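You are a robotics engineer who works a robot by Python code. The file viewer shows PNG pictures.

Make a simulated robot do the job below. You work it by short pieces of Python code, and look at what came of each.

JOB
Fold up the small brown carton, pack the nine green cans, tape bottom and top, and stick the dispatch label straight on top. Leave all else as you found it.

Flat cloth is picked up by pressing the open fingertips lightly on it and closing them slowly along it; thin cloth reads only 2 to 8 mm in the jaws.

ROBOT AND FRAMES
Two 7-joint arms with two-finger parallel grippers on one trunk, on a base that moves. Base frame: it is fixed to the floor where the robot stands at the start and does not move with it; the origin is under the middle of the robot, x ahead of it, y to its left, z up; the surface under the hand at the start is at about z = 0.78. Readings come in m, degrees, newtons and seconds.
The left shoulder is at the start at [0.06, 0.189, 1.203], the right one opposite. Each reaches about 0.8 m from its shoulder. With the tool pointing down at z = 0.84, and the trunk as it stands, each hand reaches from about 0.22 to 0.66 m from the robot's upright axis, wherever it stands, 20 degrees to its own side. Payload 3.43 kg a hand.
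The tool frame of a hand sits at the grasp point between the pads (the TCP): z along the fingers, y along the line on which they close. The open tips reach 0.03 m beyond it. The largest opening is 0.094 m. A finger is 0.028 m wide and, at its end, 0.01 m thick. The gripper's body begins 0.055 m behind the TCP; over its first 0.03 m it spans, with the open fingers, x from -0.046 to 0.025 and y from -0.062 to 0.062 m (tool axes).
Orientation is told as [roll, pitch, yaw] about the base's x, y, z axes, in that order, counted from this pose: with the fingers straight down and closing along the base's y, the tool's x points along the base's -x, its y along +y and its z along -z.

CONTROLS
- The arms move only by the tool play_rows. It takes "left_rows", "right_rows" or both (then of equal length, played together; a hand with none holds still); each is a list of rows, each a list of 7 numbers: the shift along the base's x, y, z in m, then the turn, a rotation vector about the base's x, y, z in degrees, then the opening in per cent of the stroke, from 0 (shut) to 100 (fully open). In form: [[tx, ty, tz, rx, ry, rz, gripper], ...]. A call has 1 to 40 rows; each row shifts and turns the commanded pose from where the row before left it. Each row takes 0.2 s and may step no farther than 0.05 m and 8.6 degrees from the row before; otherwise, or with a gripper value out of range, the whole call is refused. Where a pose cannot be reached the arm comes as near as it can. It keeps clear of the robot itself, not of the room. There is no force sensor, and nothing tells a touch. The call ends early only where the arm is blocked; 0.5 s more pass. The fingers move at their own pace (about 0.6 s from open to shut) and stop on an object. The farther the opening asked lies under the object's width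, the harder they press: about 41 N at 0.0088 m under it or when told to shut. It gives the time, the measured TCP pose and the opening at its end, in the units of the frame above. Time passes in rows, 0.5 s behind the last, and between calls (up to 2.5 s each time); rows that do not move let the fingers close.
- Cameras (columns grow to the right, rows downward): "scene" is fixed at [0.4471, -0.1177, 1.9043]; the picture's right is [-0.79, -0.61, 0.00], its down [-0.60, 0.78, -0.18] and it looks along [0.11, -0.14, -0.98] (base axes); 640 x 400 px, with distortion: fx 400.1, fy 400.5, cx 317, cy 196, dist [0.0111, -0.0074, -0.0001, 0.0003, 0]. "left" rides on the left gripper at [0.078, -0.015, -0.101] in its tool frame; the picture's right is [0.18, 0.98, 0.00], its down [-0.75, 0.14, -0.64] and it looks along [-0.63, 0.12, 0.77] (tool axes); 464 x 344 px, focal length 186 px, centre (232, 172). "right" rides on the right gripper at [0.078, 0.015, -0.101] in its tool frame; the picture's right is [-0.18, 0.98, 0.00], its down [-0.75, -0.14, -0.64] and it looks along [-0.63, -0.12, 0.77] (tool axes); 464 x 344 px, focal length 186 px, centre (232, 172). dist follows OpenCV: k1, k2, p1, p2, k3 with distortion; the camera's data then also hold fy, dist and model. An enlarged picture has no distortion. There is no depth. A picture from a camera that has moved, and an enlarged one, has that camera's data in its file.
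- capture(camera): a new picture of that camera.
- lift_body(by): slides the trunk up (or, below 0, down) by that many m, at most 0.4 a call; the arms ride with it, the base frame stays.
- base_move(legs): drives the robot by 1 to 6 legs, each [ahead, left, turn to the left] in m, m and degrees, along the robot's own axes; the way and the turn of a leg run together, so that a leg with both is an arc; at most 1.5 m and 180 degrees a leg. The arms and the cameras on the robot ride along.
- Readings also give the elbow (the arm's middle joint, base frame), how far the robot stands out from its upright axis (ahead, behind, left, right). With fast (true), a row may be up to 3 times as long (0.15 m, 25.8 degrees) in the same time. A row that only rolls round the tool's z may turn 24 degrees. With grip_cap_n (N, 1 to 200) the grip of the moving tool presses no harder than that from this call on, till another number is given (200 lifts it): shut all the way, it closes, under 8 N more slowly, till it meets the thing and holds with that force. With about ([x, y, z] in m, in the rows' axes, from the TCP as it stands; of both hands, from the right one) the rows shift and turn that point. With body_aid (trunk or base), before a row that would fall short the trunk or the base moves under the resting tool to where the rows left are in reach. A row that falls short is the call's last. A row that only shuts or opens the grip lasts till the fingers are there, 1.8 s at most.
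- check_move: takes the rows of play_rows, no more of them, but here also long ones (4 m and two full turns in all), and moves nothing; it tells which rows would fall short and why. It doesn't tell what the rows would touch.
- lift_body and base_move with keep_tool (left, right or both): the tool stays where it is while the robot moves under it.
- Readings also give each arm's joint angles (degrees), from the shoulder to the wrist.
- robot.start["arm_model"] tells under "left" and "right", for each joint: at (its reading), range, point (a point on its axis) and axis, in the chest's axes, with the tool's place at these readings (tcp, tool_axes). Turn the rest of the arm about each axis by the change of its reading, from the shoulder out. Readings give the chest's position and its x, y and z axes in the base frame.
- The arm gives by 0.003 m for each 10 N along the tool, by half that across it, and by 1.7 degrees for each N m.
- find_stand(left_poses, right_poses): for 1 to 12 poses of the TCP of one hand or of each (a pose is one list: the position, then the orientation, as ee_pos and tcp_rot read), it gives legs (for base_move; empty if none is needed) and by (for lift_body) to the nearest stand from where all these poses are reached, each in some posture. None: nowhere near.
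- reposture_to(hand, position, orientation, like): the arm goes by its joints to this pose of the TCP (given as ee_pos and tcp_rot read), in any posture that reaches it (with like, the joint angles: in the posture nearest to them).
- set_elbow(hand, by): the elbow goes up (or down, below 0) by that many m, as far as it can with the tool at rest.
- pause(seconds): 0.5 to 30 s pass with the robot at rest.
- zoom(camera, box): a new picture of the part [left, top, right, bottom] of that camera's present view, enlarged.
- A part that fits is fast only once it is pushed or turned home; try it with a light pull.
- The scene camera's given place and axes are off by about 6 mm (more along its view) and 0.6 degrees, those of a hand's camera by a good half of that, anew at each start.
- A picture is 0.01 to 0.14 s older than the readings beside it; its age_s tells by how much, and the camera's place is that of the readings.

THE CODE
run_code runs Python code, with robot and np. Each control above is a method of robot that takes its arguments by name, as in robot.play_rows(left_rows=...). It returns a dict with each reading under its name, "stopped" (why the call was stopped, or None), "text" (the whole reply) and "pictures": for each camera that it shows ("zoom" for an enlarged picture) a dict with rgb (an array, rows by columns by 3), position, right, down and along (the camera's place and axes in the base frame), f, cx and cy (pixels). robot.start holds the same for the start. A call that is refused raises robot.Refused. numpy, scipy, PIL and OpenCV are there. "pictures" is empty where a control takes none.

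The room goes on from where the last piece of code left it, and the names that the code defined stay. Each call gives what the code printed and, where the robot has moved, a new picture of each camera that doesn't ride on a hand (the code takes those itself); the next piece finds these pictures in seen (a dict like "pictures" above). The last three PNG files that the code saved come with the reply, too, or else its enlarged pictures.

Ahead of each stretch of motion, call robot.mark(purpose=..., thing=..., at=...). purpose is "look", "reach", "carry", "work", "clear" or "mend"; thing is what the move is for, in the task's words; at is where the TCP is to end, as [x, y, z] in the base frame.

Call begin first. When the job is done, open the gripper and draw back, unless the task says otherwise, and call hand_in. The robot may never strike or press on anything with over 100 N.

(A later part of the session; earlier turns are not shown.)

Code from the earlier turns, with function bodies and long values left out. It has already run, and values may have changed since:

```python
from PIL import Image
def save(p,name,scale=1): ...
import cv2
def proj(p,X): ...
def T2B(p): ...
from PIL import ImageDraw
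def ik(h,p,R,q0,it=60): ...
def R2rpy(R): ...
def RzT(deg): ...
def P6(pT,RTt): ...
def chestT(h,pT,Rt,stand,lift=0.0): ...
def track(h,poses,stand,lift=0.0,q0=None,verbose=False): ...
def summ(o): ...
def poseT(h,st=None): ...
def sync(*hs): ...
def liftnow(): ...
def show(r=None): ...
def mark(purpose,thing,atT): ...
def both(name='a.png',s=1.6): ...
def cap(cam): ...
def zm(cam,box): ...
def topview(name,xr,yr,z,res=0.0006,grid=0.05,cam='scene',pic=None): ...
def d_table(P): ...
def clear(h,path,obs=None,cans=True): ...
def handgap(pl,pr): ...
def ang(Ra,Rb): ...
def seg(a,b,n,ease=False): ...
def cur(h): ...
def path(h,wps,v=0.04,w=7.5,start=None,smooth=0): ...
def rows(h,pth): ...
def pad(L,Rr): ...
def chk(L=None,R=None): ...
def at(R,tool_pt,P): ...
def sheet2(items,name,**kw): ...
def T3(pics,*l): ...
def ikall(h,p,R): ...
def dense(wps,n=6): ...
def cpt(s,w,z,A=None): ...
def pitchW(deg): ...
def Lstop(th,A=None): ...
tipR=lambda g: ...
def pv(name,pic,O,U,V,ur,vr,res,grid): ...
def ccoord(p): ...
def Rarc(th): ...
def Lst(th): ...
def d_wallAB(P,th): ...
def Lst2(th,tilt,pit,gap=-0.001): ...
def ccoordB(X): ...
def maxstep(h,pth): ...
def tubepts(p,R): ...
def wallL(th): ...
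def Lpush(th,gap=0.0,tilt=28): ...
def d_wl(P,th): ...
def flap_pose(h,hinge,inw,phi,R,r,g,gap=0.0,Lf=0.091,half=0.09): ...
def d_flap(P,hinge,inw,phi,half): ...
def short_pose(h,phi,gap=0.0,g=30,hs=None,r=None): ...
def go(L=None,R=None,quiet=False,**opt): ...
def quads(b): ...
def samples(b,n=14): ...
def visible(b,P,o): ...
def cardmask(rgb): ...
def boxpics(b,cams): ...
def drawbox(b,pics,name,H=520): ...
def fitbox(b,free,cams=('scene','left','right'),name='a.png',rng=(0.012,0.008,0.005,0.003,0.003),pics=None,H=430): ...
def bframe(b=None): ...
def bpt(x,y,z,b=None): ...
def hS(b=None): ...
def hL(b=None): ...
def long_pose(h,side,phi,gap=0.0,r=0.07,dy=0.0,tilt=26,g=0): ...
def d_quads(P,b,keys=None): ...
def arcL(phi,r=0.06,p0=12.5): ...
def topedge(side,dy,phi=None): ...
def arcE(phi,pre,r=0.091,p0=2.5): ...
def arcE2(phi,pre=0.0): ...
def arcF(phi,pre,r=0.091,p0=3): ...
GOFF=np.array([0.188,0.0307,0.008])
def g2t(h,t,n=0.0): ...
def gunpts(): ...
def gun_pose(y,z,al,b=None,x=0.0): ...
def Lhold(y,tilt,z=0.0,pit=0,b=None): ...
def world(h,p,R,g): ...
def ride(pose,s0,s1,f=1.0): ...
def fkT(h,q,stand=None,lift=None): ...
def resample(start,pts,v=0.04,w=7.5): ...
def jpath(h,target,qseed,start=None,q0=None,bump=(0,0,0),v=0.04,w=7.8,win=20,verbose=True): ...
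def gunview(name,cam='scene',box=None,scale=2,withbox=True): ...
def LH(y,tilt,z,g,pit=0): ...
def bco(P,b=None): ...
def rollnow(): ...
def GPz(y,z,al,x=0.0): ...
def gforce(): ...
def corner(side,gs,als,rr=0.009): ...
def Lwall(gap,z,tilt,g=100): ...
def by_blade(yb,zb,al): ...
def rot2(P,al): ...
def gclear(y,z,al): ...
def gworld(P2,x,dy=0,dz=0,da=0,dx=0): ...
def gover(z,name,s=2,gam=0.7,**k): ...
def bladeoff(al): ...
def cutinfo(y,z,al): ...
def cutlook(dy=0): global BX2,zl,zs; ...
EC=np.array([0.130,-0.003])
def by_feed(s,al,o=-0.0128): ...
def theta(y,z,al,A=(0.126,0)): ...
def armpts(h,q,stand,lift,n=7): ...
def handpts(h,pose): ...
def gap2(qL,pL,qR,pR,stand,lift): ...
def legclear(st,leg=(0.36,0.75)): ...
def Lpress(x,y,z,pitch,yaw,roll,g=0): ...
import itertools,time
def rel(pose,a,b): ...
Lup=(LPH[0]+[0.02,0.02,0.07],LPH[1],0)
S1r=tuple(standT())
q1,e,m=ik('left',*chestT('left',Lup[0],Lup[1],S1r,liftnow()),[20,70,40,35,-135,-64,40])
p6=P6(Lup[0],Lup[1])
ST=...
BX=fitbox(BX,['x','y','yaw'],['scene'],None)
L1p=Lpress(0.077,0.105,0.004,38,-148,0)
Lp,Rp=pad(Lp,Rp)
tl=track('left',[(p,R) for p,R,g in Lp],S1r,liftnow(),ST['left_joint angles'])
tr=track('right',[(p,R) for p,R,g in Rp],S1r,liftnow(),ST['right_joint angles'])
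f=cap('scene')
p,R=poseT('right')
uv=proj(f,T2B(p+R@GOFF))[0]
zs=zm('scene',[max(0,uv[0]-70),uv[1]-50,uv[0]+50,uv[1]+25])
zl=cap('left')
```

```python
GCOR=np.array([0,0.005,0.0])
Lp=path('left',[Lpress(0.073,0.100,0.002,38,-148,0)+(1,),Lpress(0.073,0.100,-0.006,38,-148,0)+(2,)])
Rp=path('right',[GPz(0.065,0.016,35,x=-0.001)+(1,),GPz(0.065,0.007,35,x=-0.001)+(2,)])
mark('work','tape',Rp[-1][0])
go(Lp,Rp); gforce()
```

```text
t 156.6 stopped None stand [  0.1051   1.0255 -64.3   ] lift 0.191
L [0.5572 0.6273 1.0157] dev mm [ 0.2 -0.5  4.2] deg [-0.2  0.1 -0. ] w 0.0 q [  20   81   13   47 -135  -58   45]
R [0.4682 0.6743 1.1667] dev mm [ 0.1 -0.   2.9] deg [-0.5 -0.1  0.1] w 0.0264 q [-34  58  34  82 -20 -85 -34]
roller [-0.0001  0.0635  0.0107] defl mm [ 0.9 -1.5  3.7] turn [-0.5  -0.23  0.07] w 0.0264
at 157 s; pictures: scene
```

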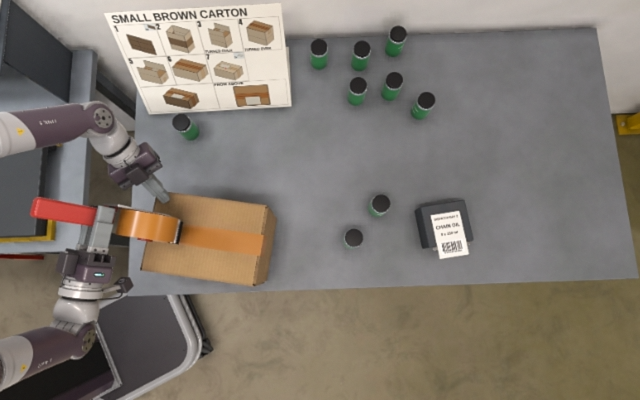

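```python
seq=[(0.085,0.007,38),(0.105,0.007,42),(0.122,0.007,46)]+corner(1,[15,35,55,75,90],[49,52,54,56,57],rr=0.008)+[(0.1415,-0.014,58)]
Rp=[GPz(*s,x=-0.001) for s in seq]; Lp=[Lpress(0.073,0.100,-0.008,38,-148,0)]
Lp,Rp=pad(Lp,Rp)
tl=track('left',[(p,R) for p,R,g in Lp],S1r,liftnow(),ST['left_joint angles']); tr=track('right',[(p,R) for p,R,g in Rp],S1r,liftnow(),ST['right_joint angles'])
print(summ(tr),[round(float(gap2(a[0],b,c[0],d,S1r,liftnow())),3) for a,b,c,d in zip(tl,Lp,tr,Rp)])
mark('work','tape',Rp[-1][0])
go(Lp,Rp); gforce()
save(cap('left'),'a.png',2.5)
BX2=fitbox(BX,['x','y','yaw'],['scene'],'fit.png')
```

```text
err 0.000 margin 27 [0.033, 0.031, 0.033, 0.034, 0.035, 0.038, 0.038, 0.038, 0.039]
t 158.9 stopped None stand [  0.1051   1.0254 -64.3   ] lift 0.189
L [0.5599 0.6269 1.0157] dev mm [ 2.9 -0.9  6.2] deg [-0.4  0.1  0.1] w 0.0 q [  20   82   13   47 -135  -58   45]
R [0.4924 0.8094 1.0978] dev mm [0.3 0.2 0.9] deg [ 0.6 -0.1  0.1] w 0.0264 q [-57  70  36  73   3 -90 -58]
roller [-0.0005  0.1431 -0.0146] defl mm [ 0.5  1.6 -0.6] turn [0.6  0.   0.09] w 0.0264
{'x': 0.4615, 'y': 0.528, 'yaw': -8.8} n [170] med mm 0.9
at 159 s; pictures: scene, a.png, fit.png
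```

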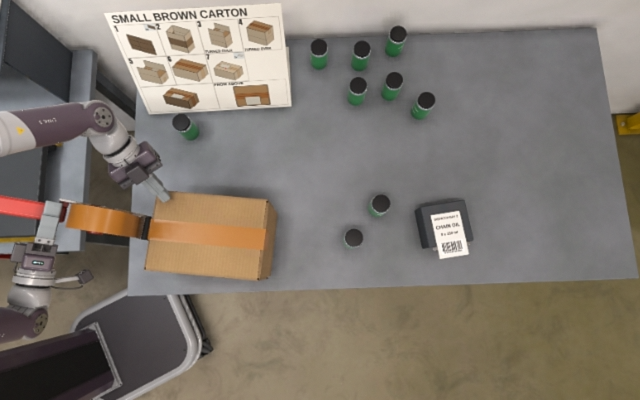

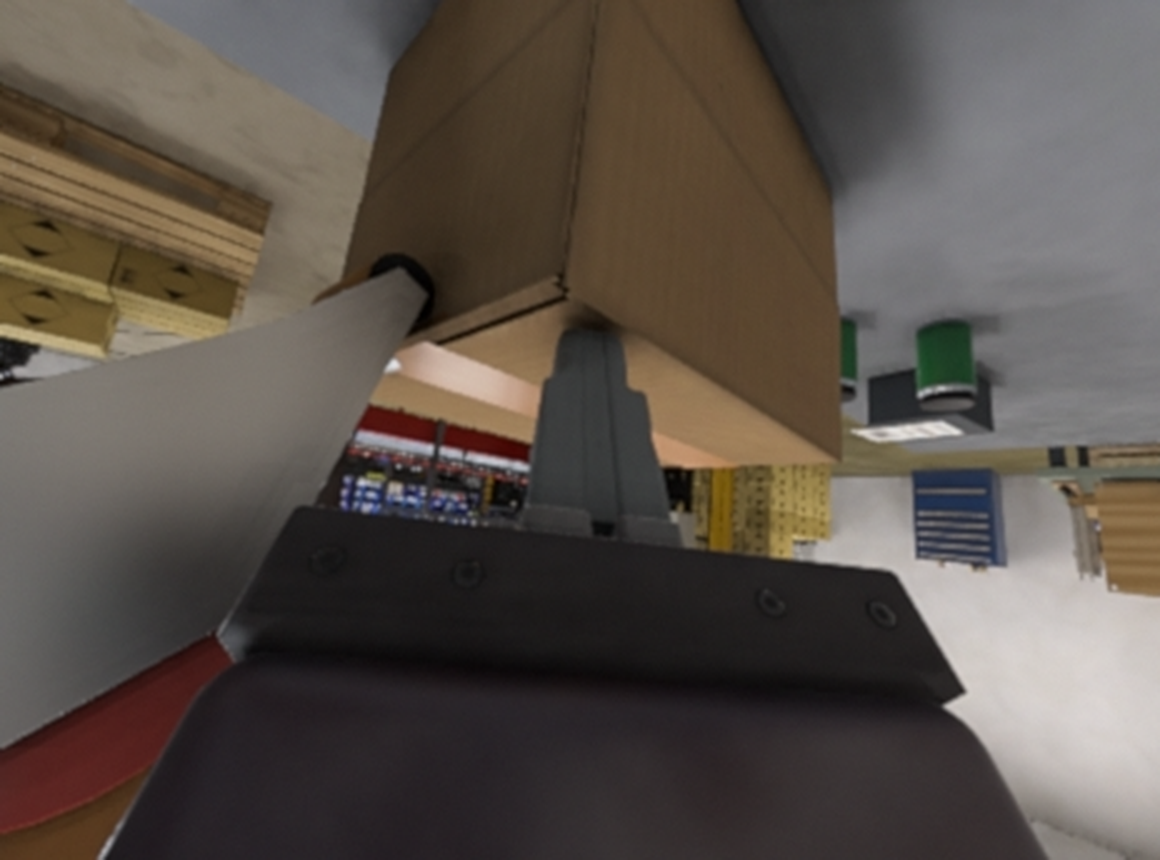

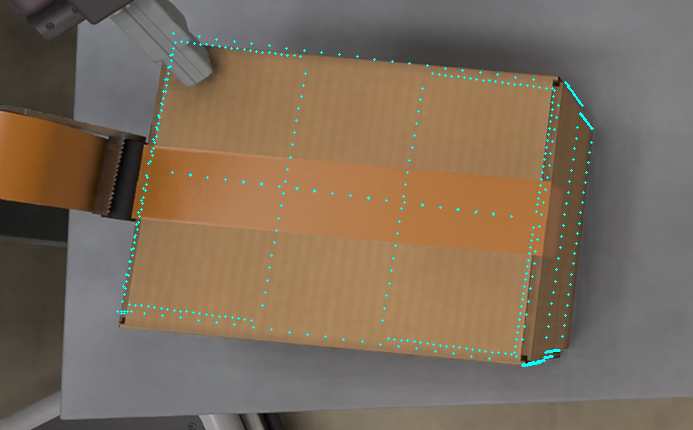

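```python
b=dict(BX); b.update(x=0.458,y=0.528,yaw=-6.5)
BX2=fitbox(b,['x','y','yaw','skew'],['scene'],'fit.png')
pl=cap('left'); uv=proj(pl,T2B(bpt(0.02,0.1335,hL()-0.01,BX2)))[0]
zl=zm('left',[uv[0]-39,uv[1]-29,uv[0]+39,uv[1]+29]); im=np.clip((zl['rgb']/255.)**0.55*255,0,255).astype(np.uint8); Image.fromarray(im).resize((928,688),Image.LANCZOS).save('a.png')
print(bco(poseT('right')[0]+poseT('right')[1]@GOFF,BX2)+GCOR)
```

```text
{'x': 0.4547, 'y': 0.529, 'yaw': -5.8, 'skew': -2.4} n [171] med mm 0.7
[ 0.0067  0.1457 -0.0146]
at 159 s; pictures: fit.png, a.png
```

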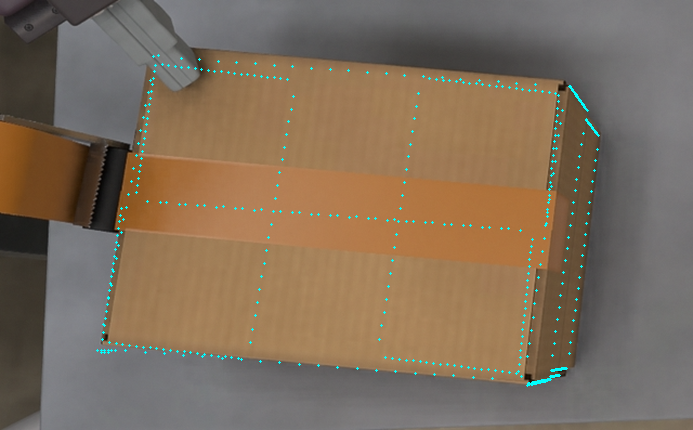

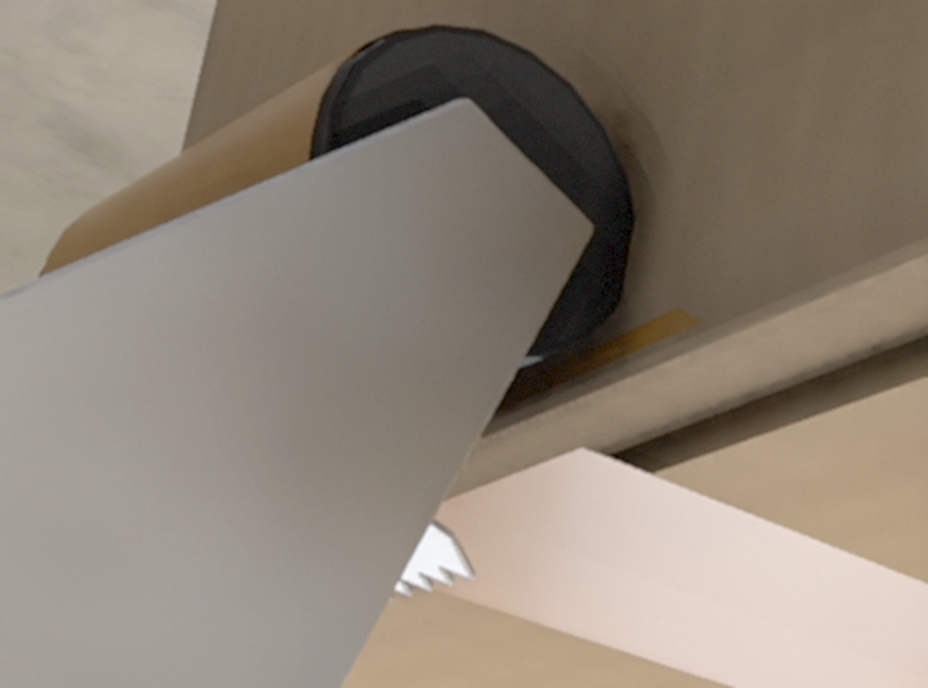

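```python
BXold=dict(BX)
pr,Rr=poseT('right'); ro=pr+Rr@GOFF
b=dict(BX); b.update(yaw=-8.3,skew=0); ey_=RzT(b['yaw'])[:,1]; nx_=RzT(b['yaw'])[:,0]
cc=ro+0.005*ey_-0.1455*ey_-0.005*nx_; b.update(x=cc[0],y=cc[1]); BX=b; print(cc,rollnow()+GCOR)
seq=[(0.141,-0.020,58,0.004),(0.141,-0.030,58,0.003),(0.141,-0.040,58,0.002),(0.141,-0.050,58,0.002),(0.141,-0.058,58,0.002)]
Rp=[GPz(y,z,a,x=x) for y,z,a,x in seq]
pl_,Rl_,_=cur('left'); Lp=[(pl_+[0,0,-0.003],Rl_,0)]
mark('work','tape',Rp[-1][0])
go(Lp,[cur('right')]+Rp); gforce()
def lzoom(P,name,hw=39,gam=0.55):
    pl=cap('left'); uv=proj(pl,T2B(P))[0]; hh=hw*344/464
    uv=np.clip(uv,[hw,hh],[464-hw,344-hh])
    z=zm('left',[uv[0]-hw,uv[1]-hh,uv[0]+hw,uv[1]+hh]); im=np.clip((z['rgb']/255.)**gam*255,0,255).astype(np.uint8); Image.fromarray(im).resize((928,688),Image.LANCZOS).save(name); return z
zl=lzoom(bpt(0.02,0.1335,hL()-0.03),'a.png',55)
BX2=fitbox(BX2,['x','y','yaw','skew'],['scene'],'fit.png')
```

```text
[0.4504 0.5301 0.9706] [ 0.005   0.1455 -0.0146]
t 160.4 stopped None stand [  0.1051   1.0255 -64.3   ] lift 0.190
L [0.5597 0.627  1.0155] dev mm [ 2.7 -0.7  9. ] deg [-0.5  0.2 -0.1] w 0.0 q [  20   82   13   47 -135  -58   45]
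R [0.4855 0.8086 1.0535] dev mm [0.7 1.5 0.6] deg [ 0.9 -0.4  0. ] w 0.0264 q [-55  80  35  65  -1 -90 -57]
roller [ 0.0032  0.1445 -0.0596] defl mm [ 1.2  3.5 -1.6] turn [ 0.9  -0.25  0.04] w 0.0264
{'x': 0.4542, 'y': 0.527, 'yaw': -5.2, 'skew': -1.3} n [201] med mm 0.7
at 160 s; pictures: scene, a.png, fit.png
```

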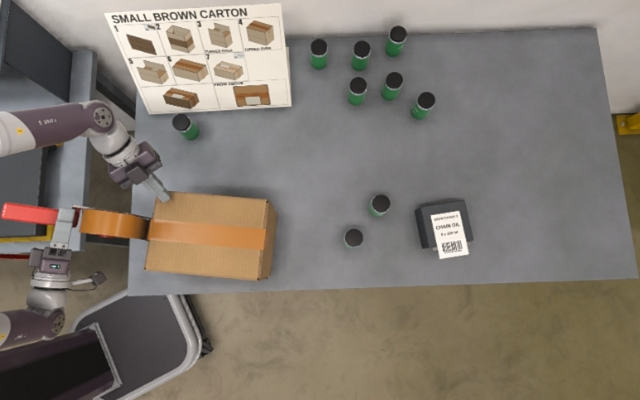

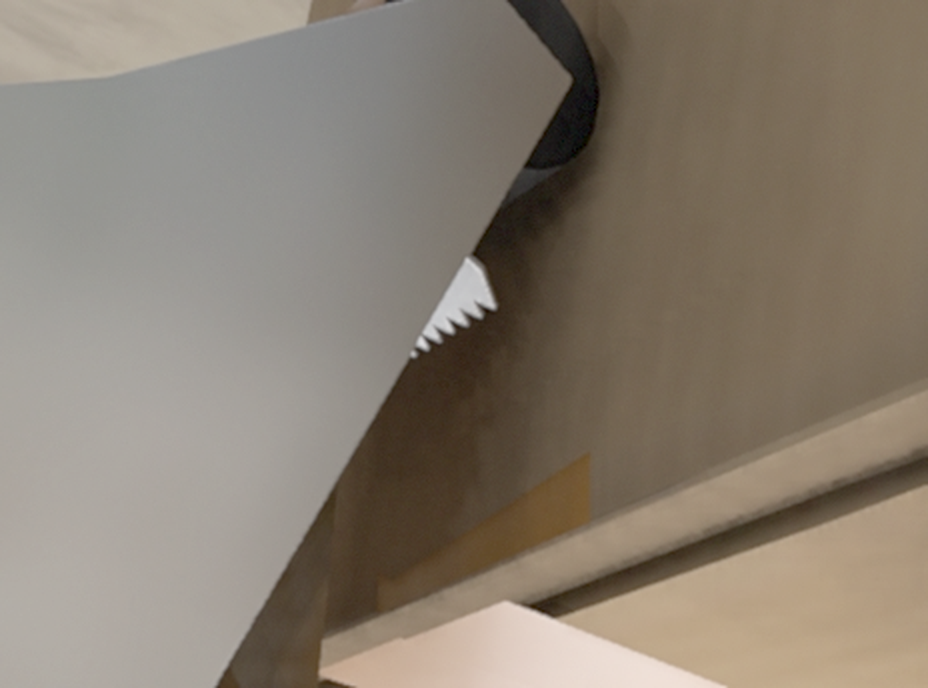

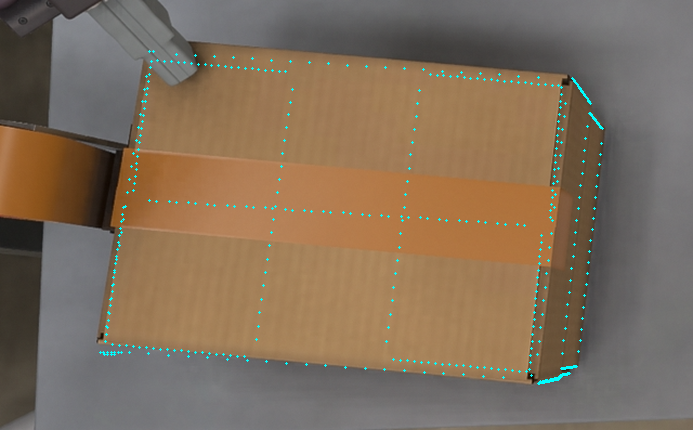

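```python
def wallview(name,cam,side=1,b=None,xr=(-0.1,0.1),zr=(-0.12,0.01),res=0.00022,gam=0.5,pic=None,yw=0.1335):
    b=b or BX; xs=np.arange(xr[0],xr[1],res); zs_=np.arange(zr[1],zr[0],-res); XX,ZZ=np.meshgrid(xs,zs_); c,ex,ey,nx=bframe(b)
    P=T2B(c+XX.ravel()[:,None]*ex+side*yw*ey+np.array([0,0,1.])*(hL(b)+0.003+ZZ.ravel()[:,None]))
    if pic is None:
        full=cap(cam); uv=proj(full,P[::97]); H,W=full['rgb'].shape[:2]
        pic=zm(cam,[max(0,uv[:,0].min()-2),max(0,uv[:,1].min()-2),min(W,uv[:,0].max()+3),min(H,uv[:,1].max()+3)])
    uv=proj(pic,P).astype(np.float32); im=cv2.remap(pic['rgb'],uv[:,0].reshape(XX.shape)-.5,uv[:,1].reshape(XX.shape)-.5,cv2.INTER_CUBIC)
    im=Image.fromarray(np.clip((im/255.)**gam*255,0,255).astype(np.uint8)); d=ImageDraw.Draw(im,'RGBA')
    for x in np.arange(np.ceil(xr[0]/0.02)*0.02,xr[1],0.02): u=(x-xr[0])/res; d.line([(u,0),(u,10)],fill=(0,255,255)); d.text((u+2,10),'%.2f'%x,fill=(0,255,255))
    for z in np.arange(np.ceil(zr[0]/0.02)*0.02,zr[1],0.02): v=(zr[1]-z)/res; d.line([(0,v),(10,v)],fill=(0,255,255)); d.text((12,v-4),'%.2f'%z,fill=(0,255,255))
    im.save(name); return pic
w=wallview('a.png','left',xr=(-0.04,0.07),zr=(-0.08,0.01),res=0.00013)
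a=np.array(Image.open('a.png')).astype(float); r=(a[...,0]-a[...,2])/(a.sum(2)+1); Image.fromarray(np.clip((r-0.03)*2500,0,255).astype(np.uint8)).save('b.png')
```

```text
at 160 s; pictures: a.png, b.png
```

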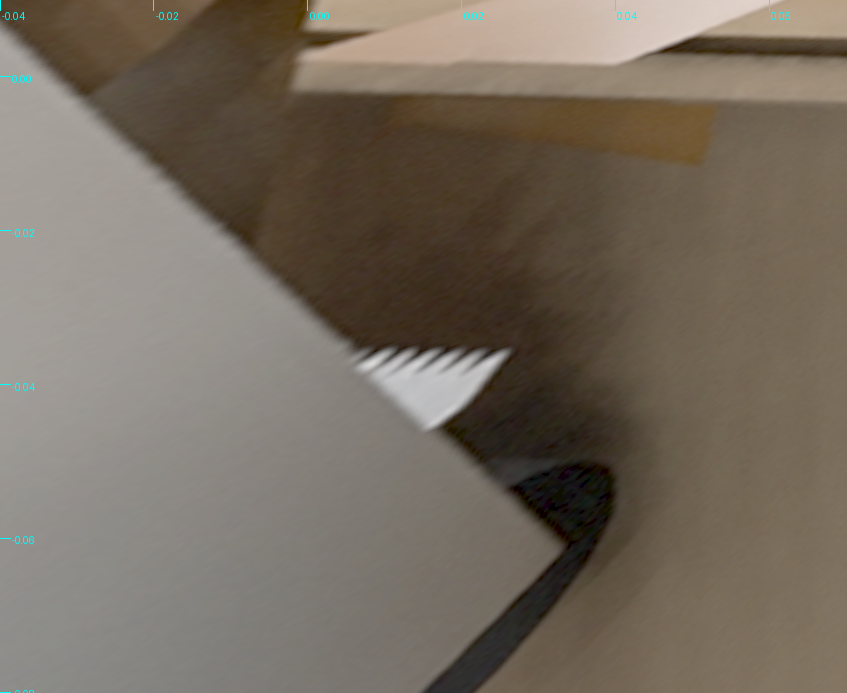

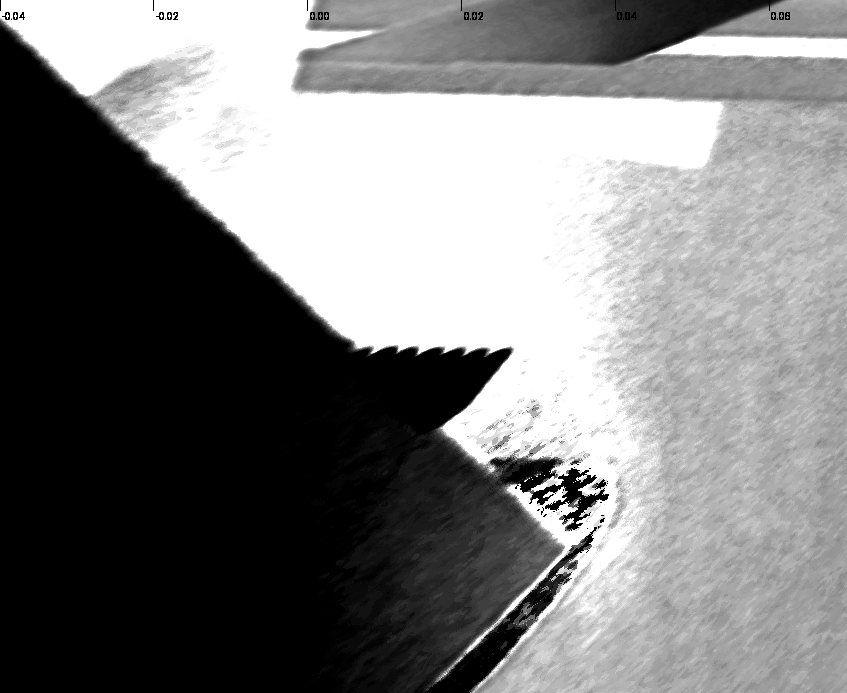

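```python
Rp=[GPz(0.146,-0.058,58,x=0.002),GPz(0.151,-0.058,58,x=0.002)]
mark('work','tape',Rp[-1][0])
go(None,Rp); gforce()
zl=lzoom(bpt(0.02,0.1335,hL()-0.035),'a.png',55)
```

```text
t 161.2 stopped None stand [  0.1051   1.0254 -64.3   ] lift 0.191
L [0.5597 0.627  1.0155] dev mm [ 2.7 -0.7  9. ] deg [-0.4  0.1 -0.1] w 0.0 q [  20   82   13   47 -135  -58   45]
R [0.4873 0.8172 1.0522] dev mm [ 1.1  0.2 -0.7] deg [ 0.2 -0.1 -0.1] w 0.0264 q [-57  80  35  65   1 -90 -58]
roller [ 0.0031  0.1518 -0.0591] defl mm [ 1.1  0.8 -1.1] turn [ 0.2  -0.08 -0.05] w 0.0264
at 161 s; pictures: scene, a.png
```

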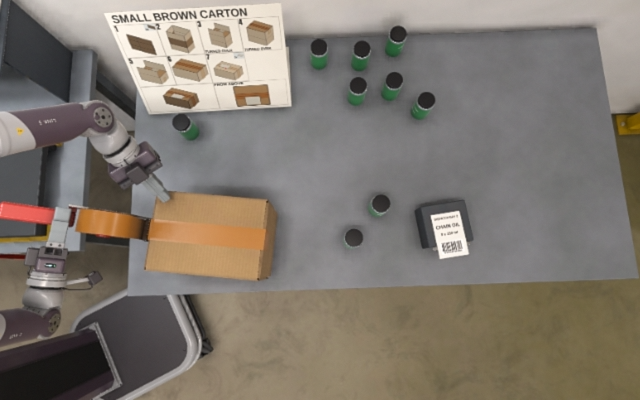

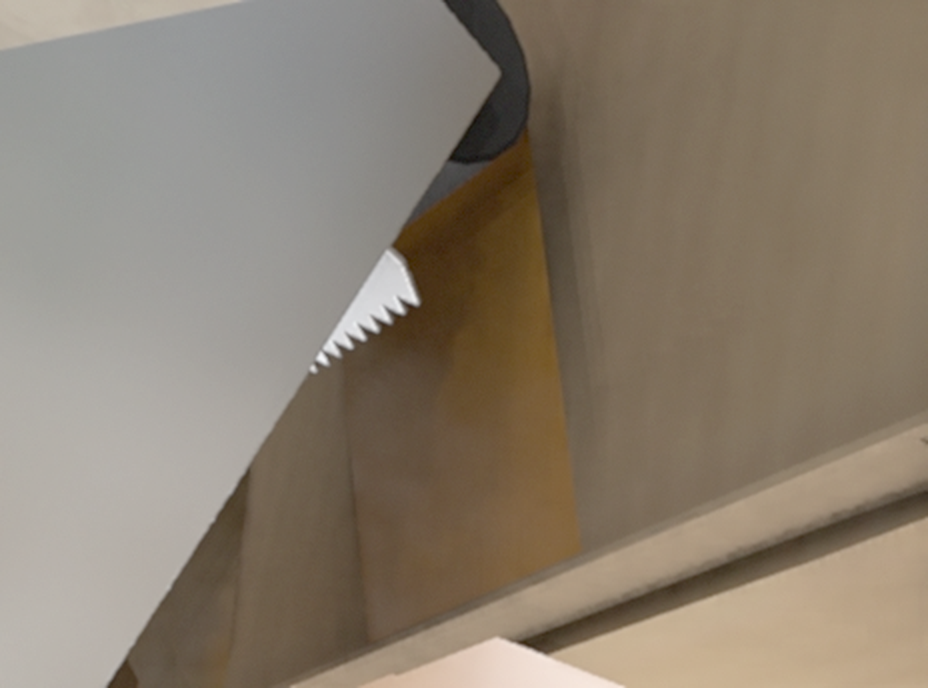

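```python
pic=topview('a.png',(0.33,0.58),(0.37,0.70),hL()+0.002,res=0.0003,grid=0.05)
for y,x,pitch,yaw in itertools.product((0.02,0.04,0.06),(0.07,),(30,38,46),(-160,-148,-136)):
    pL=Lpress(x,y,0,pitch,yaw,0); q,e,m=ik('left',*chestT('left',pL[0],pL[1],S1r,liftnow()),ST['left_joint angles'])
    ks=[GPz(0.141,-0.012,58),GPz(0.141,-0.06,58),GPz(0.148,-0.10,47)]; tr=track('right',[(p,R) for p,R,g in ks],S1r,liftnow(),ST['right_joint angles'])
    H=handpts('left',pL); body=H[((H-pL[0])@pL[1][:,2])<0.0]
    print(y,pitch,yaw,q.round(),round(e,4),round(m),[round(float(gap2(q,pL,t[0],k,S1r,liftnow())),3) for t,k in zip(tr,ks)],round(d_quads(body,BX),3))
```

```text
0.02 30 -160 [   9.  111.  -13.   17. -151.  -76.   66.] 0.0183 13 [0.063, 0.072, 0.077] 0.026
0.02 30 -148 [  10.   99.   -3.   28. -146.  -63.   69.] 0.0 18 [0.063, 0.066, 0.066] 0.026
0.02 30 -136 [   9.   86.    6.   43. -138.  -48.   69.] 0.0 26 [0.051, 0.053, 0.052] 0.026
0.02 38 -160 [  12.  112.  -14.   17. -145.  -80.   61.] 0.0311 12 [0.064, 0.077, 0.079] 0.023
0.02 38 -148 [  12.  102.   -7.   30. -138.  -66.   63.] 0.0068 19 [0.063, 0.066, 0.065] 0.023
0.02 38 -136 [  12.   88.    7.   41. -129.  -52.   61.] 0.0 33 [0.051, 0.051, 0.05] 0.023
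0.02 46 -160 [  14.  114.  -13.   17. -140.  -84.   58.] 0.0459 13 [0.06, 0.079, 0.08] 0.024
0.02 46 -148 [  15.  108.   -9.   26. -133.  -72.   59.] 0.0148 17 [0.063, 0.066, 0.065] 0.026
0.02 46 -136 [  15.   93.    6.   37. -123.  -58.   55.] 0.0 32 [0.051, 0.051, 0.049] 0.021
0.04 30 -160 [  11.   99.   -6.   31. -149.  -68.   59.] 0.0093 15 [0.053, 0.062, 0.066] 0.026
0.04 30 -148 [  11.   90.    3.   38. -144.  -57.   63.] 0.0 20 [0.047, 0.053, 0.056] 0.026
0.04 30 -136 [  11.   81.   10.   49. -136.  -45.   64.] 0.0 28 [0.038, 0.041, 0.042] 0.026
0.04 38 -160 [  13.  113.  -14.   17. -145.  -80.   60.] 0.0183 12 [0.057, 0.064, 0.068] 0.023
0.04 38 -148 [  14.   97.    0.   32. -138.  -64.   59.] 0.0 26 [0.048, 0.053, 0.056] 0.023
0.04 38 -136 [  14.   84.   11.   46. -127.  -51.   56.] 0.0 37 [0.038, 0.04, 0.042] 0.023
0.04 46 -160 [  15.  114.  -13.   17. -139.  -84.   56.] 0.0336 13 [0.06, 0.067, 0.07] 0.024
0.04 46 -148 [  16.  114.  -13.   19. -133.  -76.   61.] 0.0016 13 [0.049, 0.054, 0.057] 0.026
0.04 46 -136 [  17.   88.   10.   42. -121.  -57.   50.] 0.0 36 [0.038, 0.041, 0.042] 0.021
0.06 30 -160 [  12.   96.   -1.   32. -149.  -67.   56.] 0.0 15 [0.04, 0.048, 0.056] 0.026
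0.06 30 -148 [  13.   84.    8.   44. -142.  -54.   58.] 0.0 22 [0.032, 0.04, 0.047] 0.026
0.06 30 -136 [  13.   78.   13.   54. -134.  -43.   59.] 0.0 30 [0.026, 0.031, 0.036] 0.026
0.06 38 -160 [  15.  108.  -11.   24. -144.  -77.   56.] 0.0052 15 [0.047, 0.052, 0.059] 0.023
0.06 38 -148 [  16.   90.    6.   39. -136.  -61.   53.] 0.0 28 [0.035, 0.042, 0.048] 0.023
0.06 38 -136 [  16.   80.   14.   50. -126.  -49.   51.] 0.0 38 [0.026, 0.031, 0.036] 0.023
0.06 46 -160 [  17.  115.  -14.   16. -139.  -86.   55.] 0.0219 12 [0.055, 0.058, 0.063] 0.024
0.06 46 -148 [  18.   98.    1.   31. -131.  -70.   52.] 0.0 27 [0.04, 0.044, 0.05] 0.026
0.06 46 -136 [  19.   84.   13.   46. -120.  -56.   46.] 0.0 39 [0.027, 0.032, 0.036] 0.021
at 161 s; pictures: a.png
```

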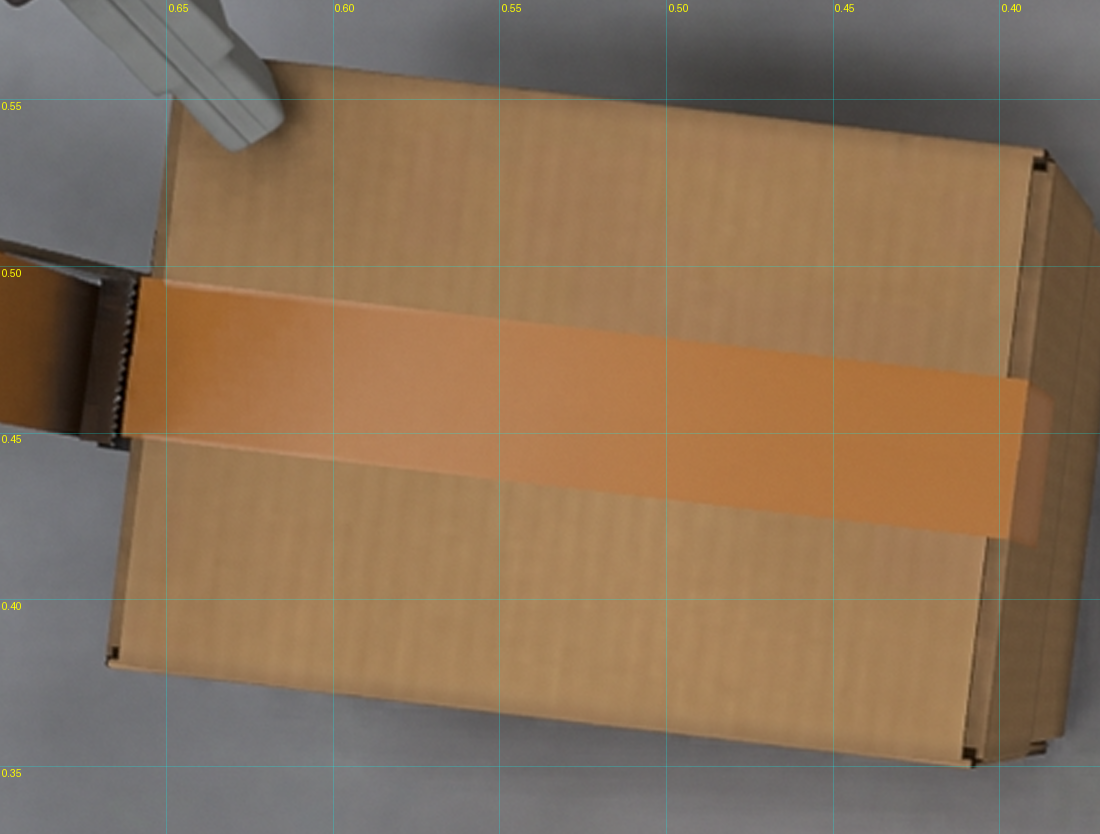

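```python
BX.update(x=0.4578,y=0.5269,yaw=-6.8,skew=0)
print('roller now',rollnow()+GCOR,'(contact was 0.0073 nearer)')
pl_,Rl_,_=cur('left')
Lp=path('left',[(pl_+[0,0,0.018],None,0,1),Lpress(0.074,0.06,0.009,36,-144,0)+(1,),Lpress(0.074,0.025,0.005,34,-140,0)+(1,),Lpress(0.074,0.025,-0.003,34,-140,0)+(1,),Lpress(0.074,0.025,-0.009,34,-140,0)+(1,)])
Rp=[GPz(0.152,-0.05,58,x=0.0),GPz(0.152,-0.035,58,x=-0.001),GPz(0.152,-0.02,58,x=-0.001),GPz(0.151,-0.011,58,x=-0.001),GPz(0.150,-0.011,58,x=-0.001),GPz(0.145,-0.011,58,x=-0.001),GPz(0.140,-0.011,58,x=-0.001)]
mark('mend','tape',Rp[-1][0])
go(Lp,Rp); gforce()
BX2=fitbox(BX,['x','y','yaw'],['scene'],'fit.png',rng=(0.005,0.003,0.003))
zl=lzoom(bpt(0.02,0.1335,hL()-0.02),'a.png',55)
```

```text
roller now [-0.0008  0.1539 -0.0591] (contact was 0.0073 nearer)
t 163.1 stopped None stand [  0.1051   1.0255 -64.3   ] lift 0.190
L [0.5489 0.5512 1.0163] dev mm [ 1.9 -2.5  7.4] deg [-0.5  0.1 -0.2] w 0.0 q [  12   91    4   36 -137  -56   64]
R [0.4827 0.8049 1.1011] dev mm [0.9 0.7 1.2] deg [ 1.6 -0.2  0.1] w 0.0264 q [-54  68  38  74  -4 -91 -56]
roller [ 0.      0.1444 -0.0137] defl mm [ 1.   4.4 -2.7] turn [1.6 0.  0.1] w 0.0264
{'x': 0.4589, 'y': 0.5267, 'yaw': -6.5} n [185] med mm 0.7
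at 163 s; pictures: scene, fit.png, a.png
```

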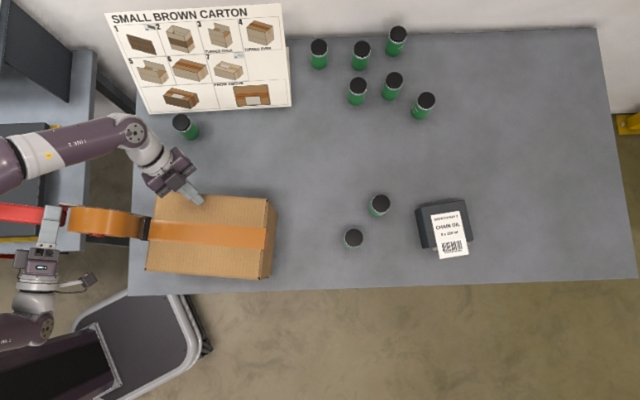

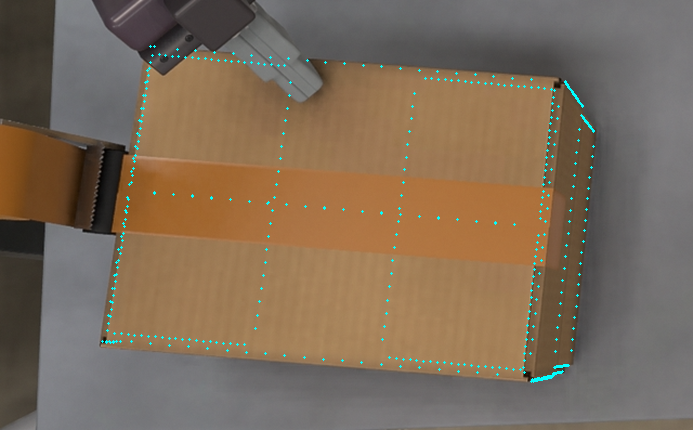

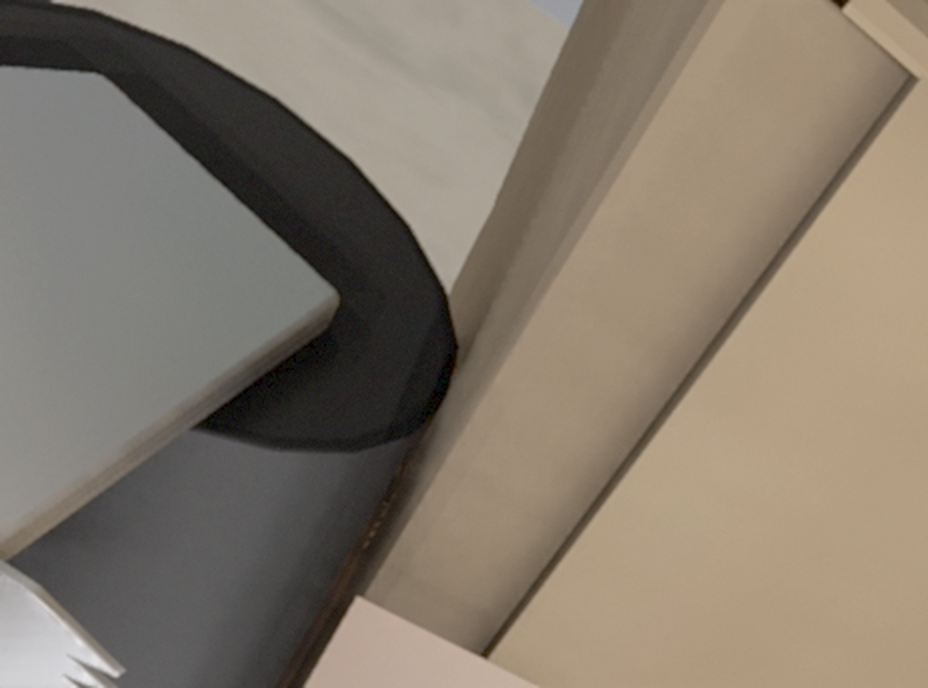

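```python
Rp=[GPz(0.1383,z,58,x=-0.001) for z in (-0.011,-0.018,-0.028,-0.038,-0.048,-0.056)]
mark('work','tape',Rp[-1][0])
go(None,Rp); gforce()
zl=lzoom(bpt(0.0,0.1335,hL()-0.035),'a.png',55)
BX2=fitbox(BX,['x','y','yaw'],['scene'],'fit.png',rng=(0.005,0.003,0.003))
```

```text
t 164.6 stopped None stand [  0.1051   1.0254 -64.3   ] lift 0.190
L [0.5491 0.5508 1.0163] dev mm [ 2.  -3.   7.4] deg [-0.5  0.1 -0.2] w 0.0 q [  12   91    4   36 -137  -56   64]
R [0.4823 0.8045 1.0551] dev mm [0.7 2.  0.2] deg [ 1.5 -0.3  0.3] w 0.0264 q [-54  79  36  65  -4 -90 -56]
roller [ 0.0005  0.1438 -0.0595] defl mm [ 1.5  5.5 -3.5] turn [ 1.5  -0.08  0.35] w 0.0264
{'x': 0.459, 'y': 0.5255, 'yaw': -6.1} n [185] med mm 0.7
at 165 s; pictures: scene, a.png, fit.png
```

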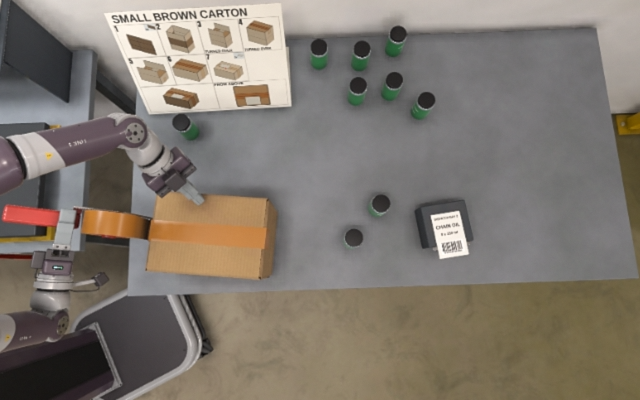

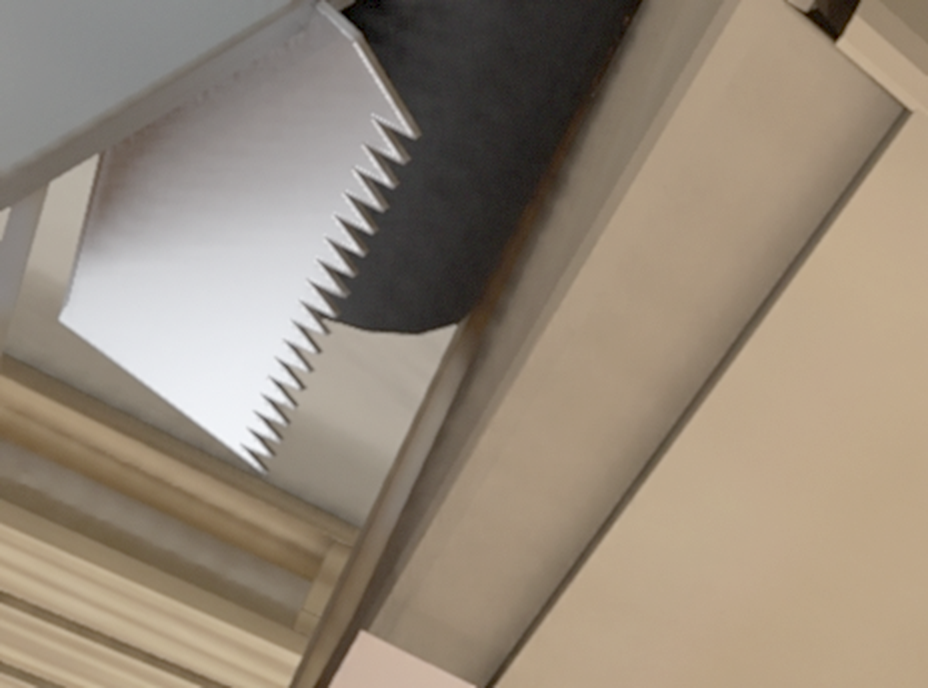

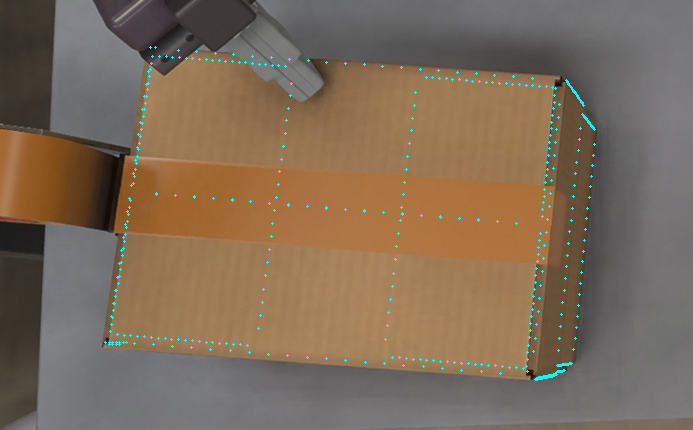

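```python
Rp=[GPz(0.145,-0.058,58,x=-0.001),GPz(0.151,-0.060,57,x=-0.001)]
mark('work','tape',Rp[-1][0])
go(None,Rp); gforce()
zl=lzoom(bpt(0.0,0.1335,hL()-0.04),'a.png',55)
save(cap('left'),'b.png',2.5)
```

```text
t 165.4 stopped None stand [  0.1051   1.0254 -64.3   ] lift 0.191
L [0.5491 0.5507 1.0163] dev mm [ 2.1 -3.1  7.4] deg [-0.5  0.1 -0.2] w 0.0 q [  12   91    4   36 -137  -56   64]
R [0.4835 0.8125 1.0539] dev mm [ 0.6 -0.4  0.6] deg [0.1 0.2 0. ] w 0.0264 q [-55  79  36  65  -2 -90 -57]
roller [-0.0007  0.1509 -0.0597] defl mm [ 0.3 -0.1  0.3] turn [0.1  0.17 0.01] w 0.0264
at 165 s; pictures: scene, a.png, b.png
```

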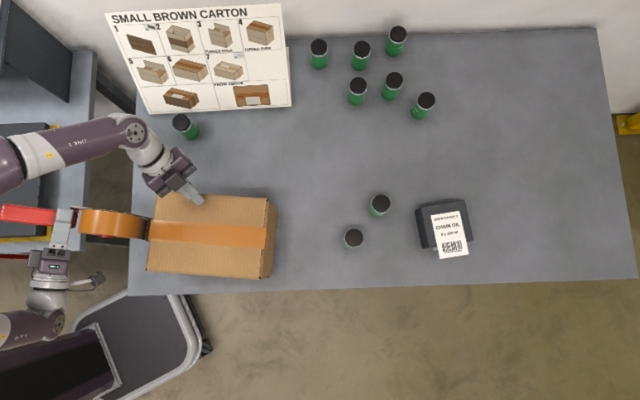

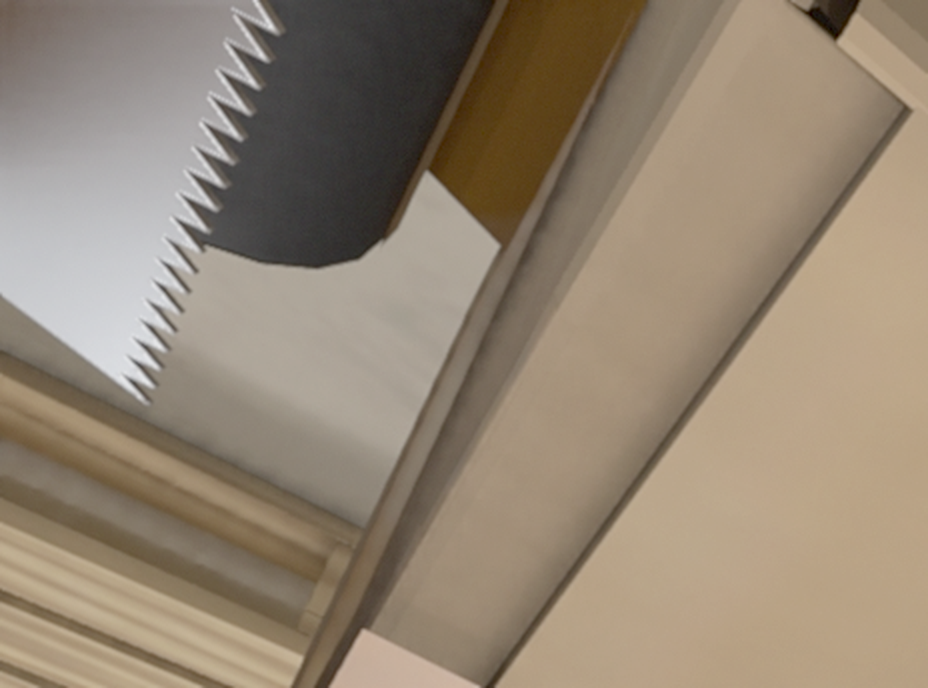

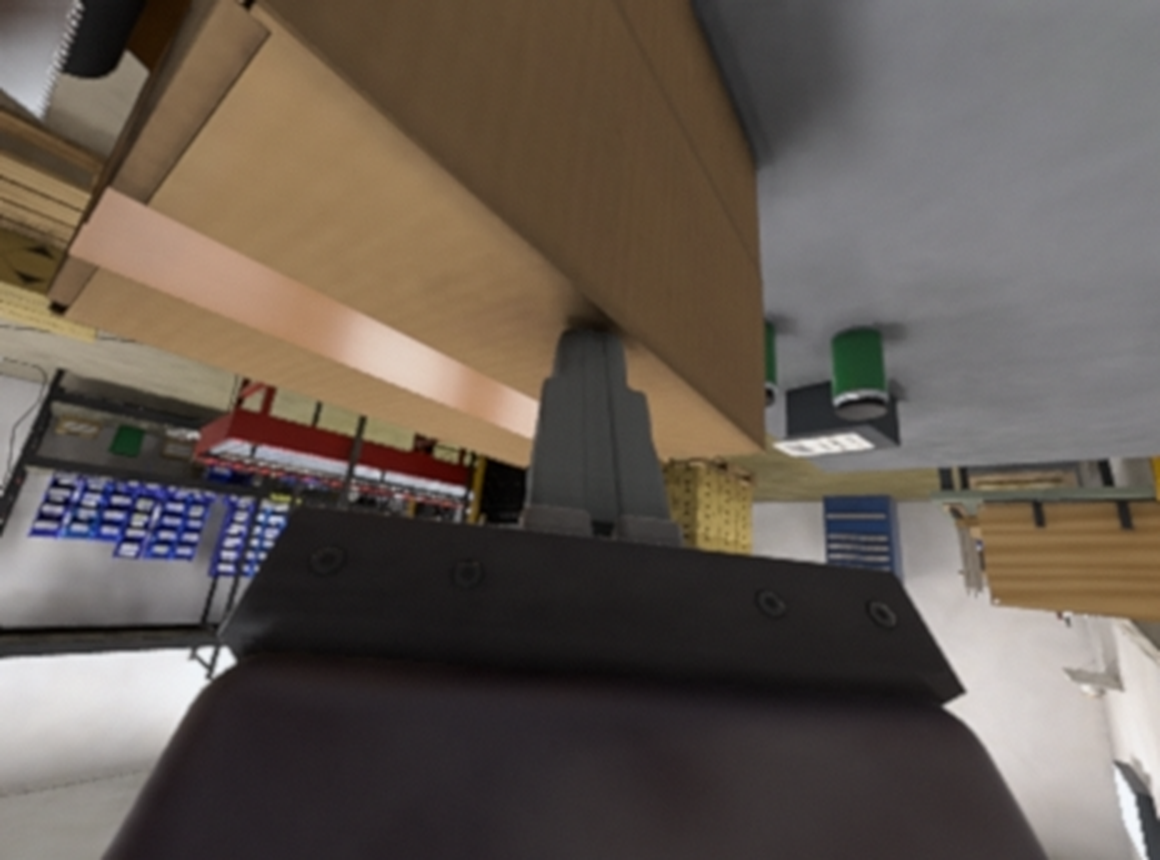

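```python
seq=[(0.149,-0.062,50),(0.1475,-0.066,43),(0.147,-0.074,41.5),(0.147,-0.083,43),(0.147,-0.092,44.5),(0.147,-0.100,46)]
for y,z,a in seq:
    t=np.radians(151.6-a); n=np.array([-np.sin(t),np.cos(t)]); print(round((EC-[0.0015,0]-[y,z])@n+0.0146,4), round(y+bladeoff(a)[0]-0.132,4),end=' | ')
Rp=[GPz(*s,x=0.002) for s in seq]
mark('work','tape',Rp[-1][0])
go(None,Rp); gforce()
zl=lzoom(bpt(0.0,0.1335,hL()-0.06),'a.png',55)
save(cap('left'),'b.png',2.5)
```

```text
0.0228 0.011 | 0.0125 0.0062 | 0.0076 0.0051 | 0.0066 0.0057 | 0.0061 0.0064 | 0.0063 0.0071 | t 167.0 stopped None stand [  0.1051   1.0254 -64.3   ] lift 0.191
L [0.5491 0.5507 1.0163] dev mm [ 2.1 -3.1  7.4] deg [-0.5  0.1 -0.2] w 0.0 q [  12   91    4   36 -137  -56   64]
R [0.4814 0.7822 1.0378] dev mm [-0.7  0.5 -0.1] deg [ 0.2 -0.4 -0. ] w 0.0264 q [-50  83  34  61  -8 -89 -46]
roller [ 0.0021  0.1479 -0.1004] defl mm [ 0.1  0.9 -0.4] turn [ 0.2  -0.36 -0.05] w 0.0264
at 167 s; pictures: scene, a.png, b.png
```

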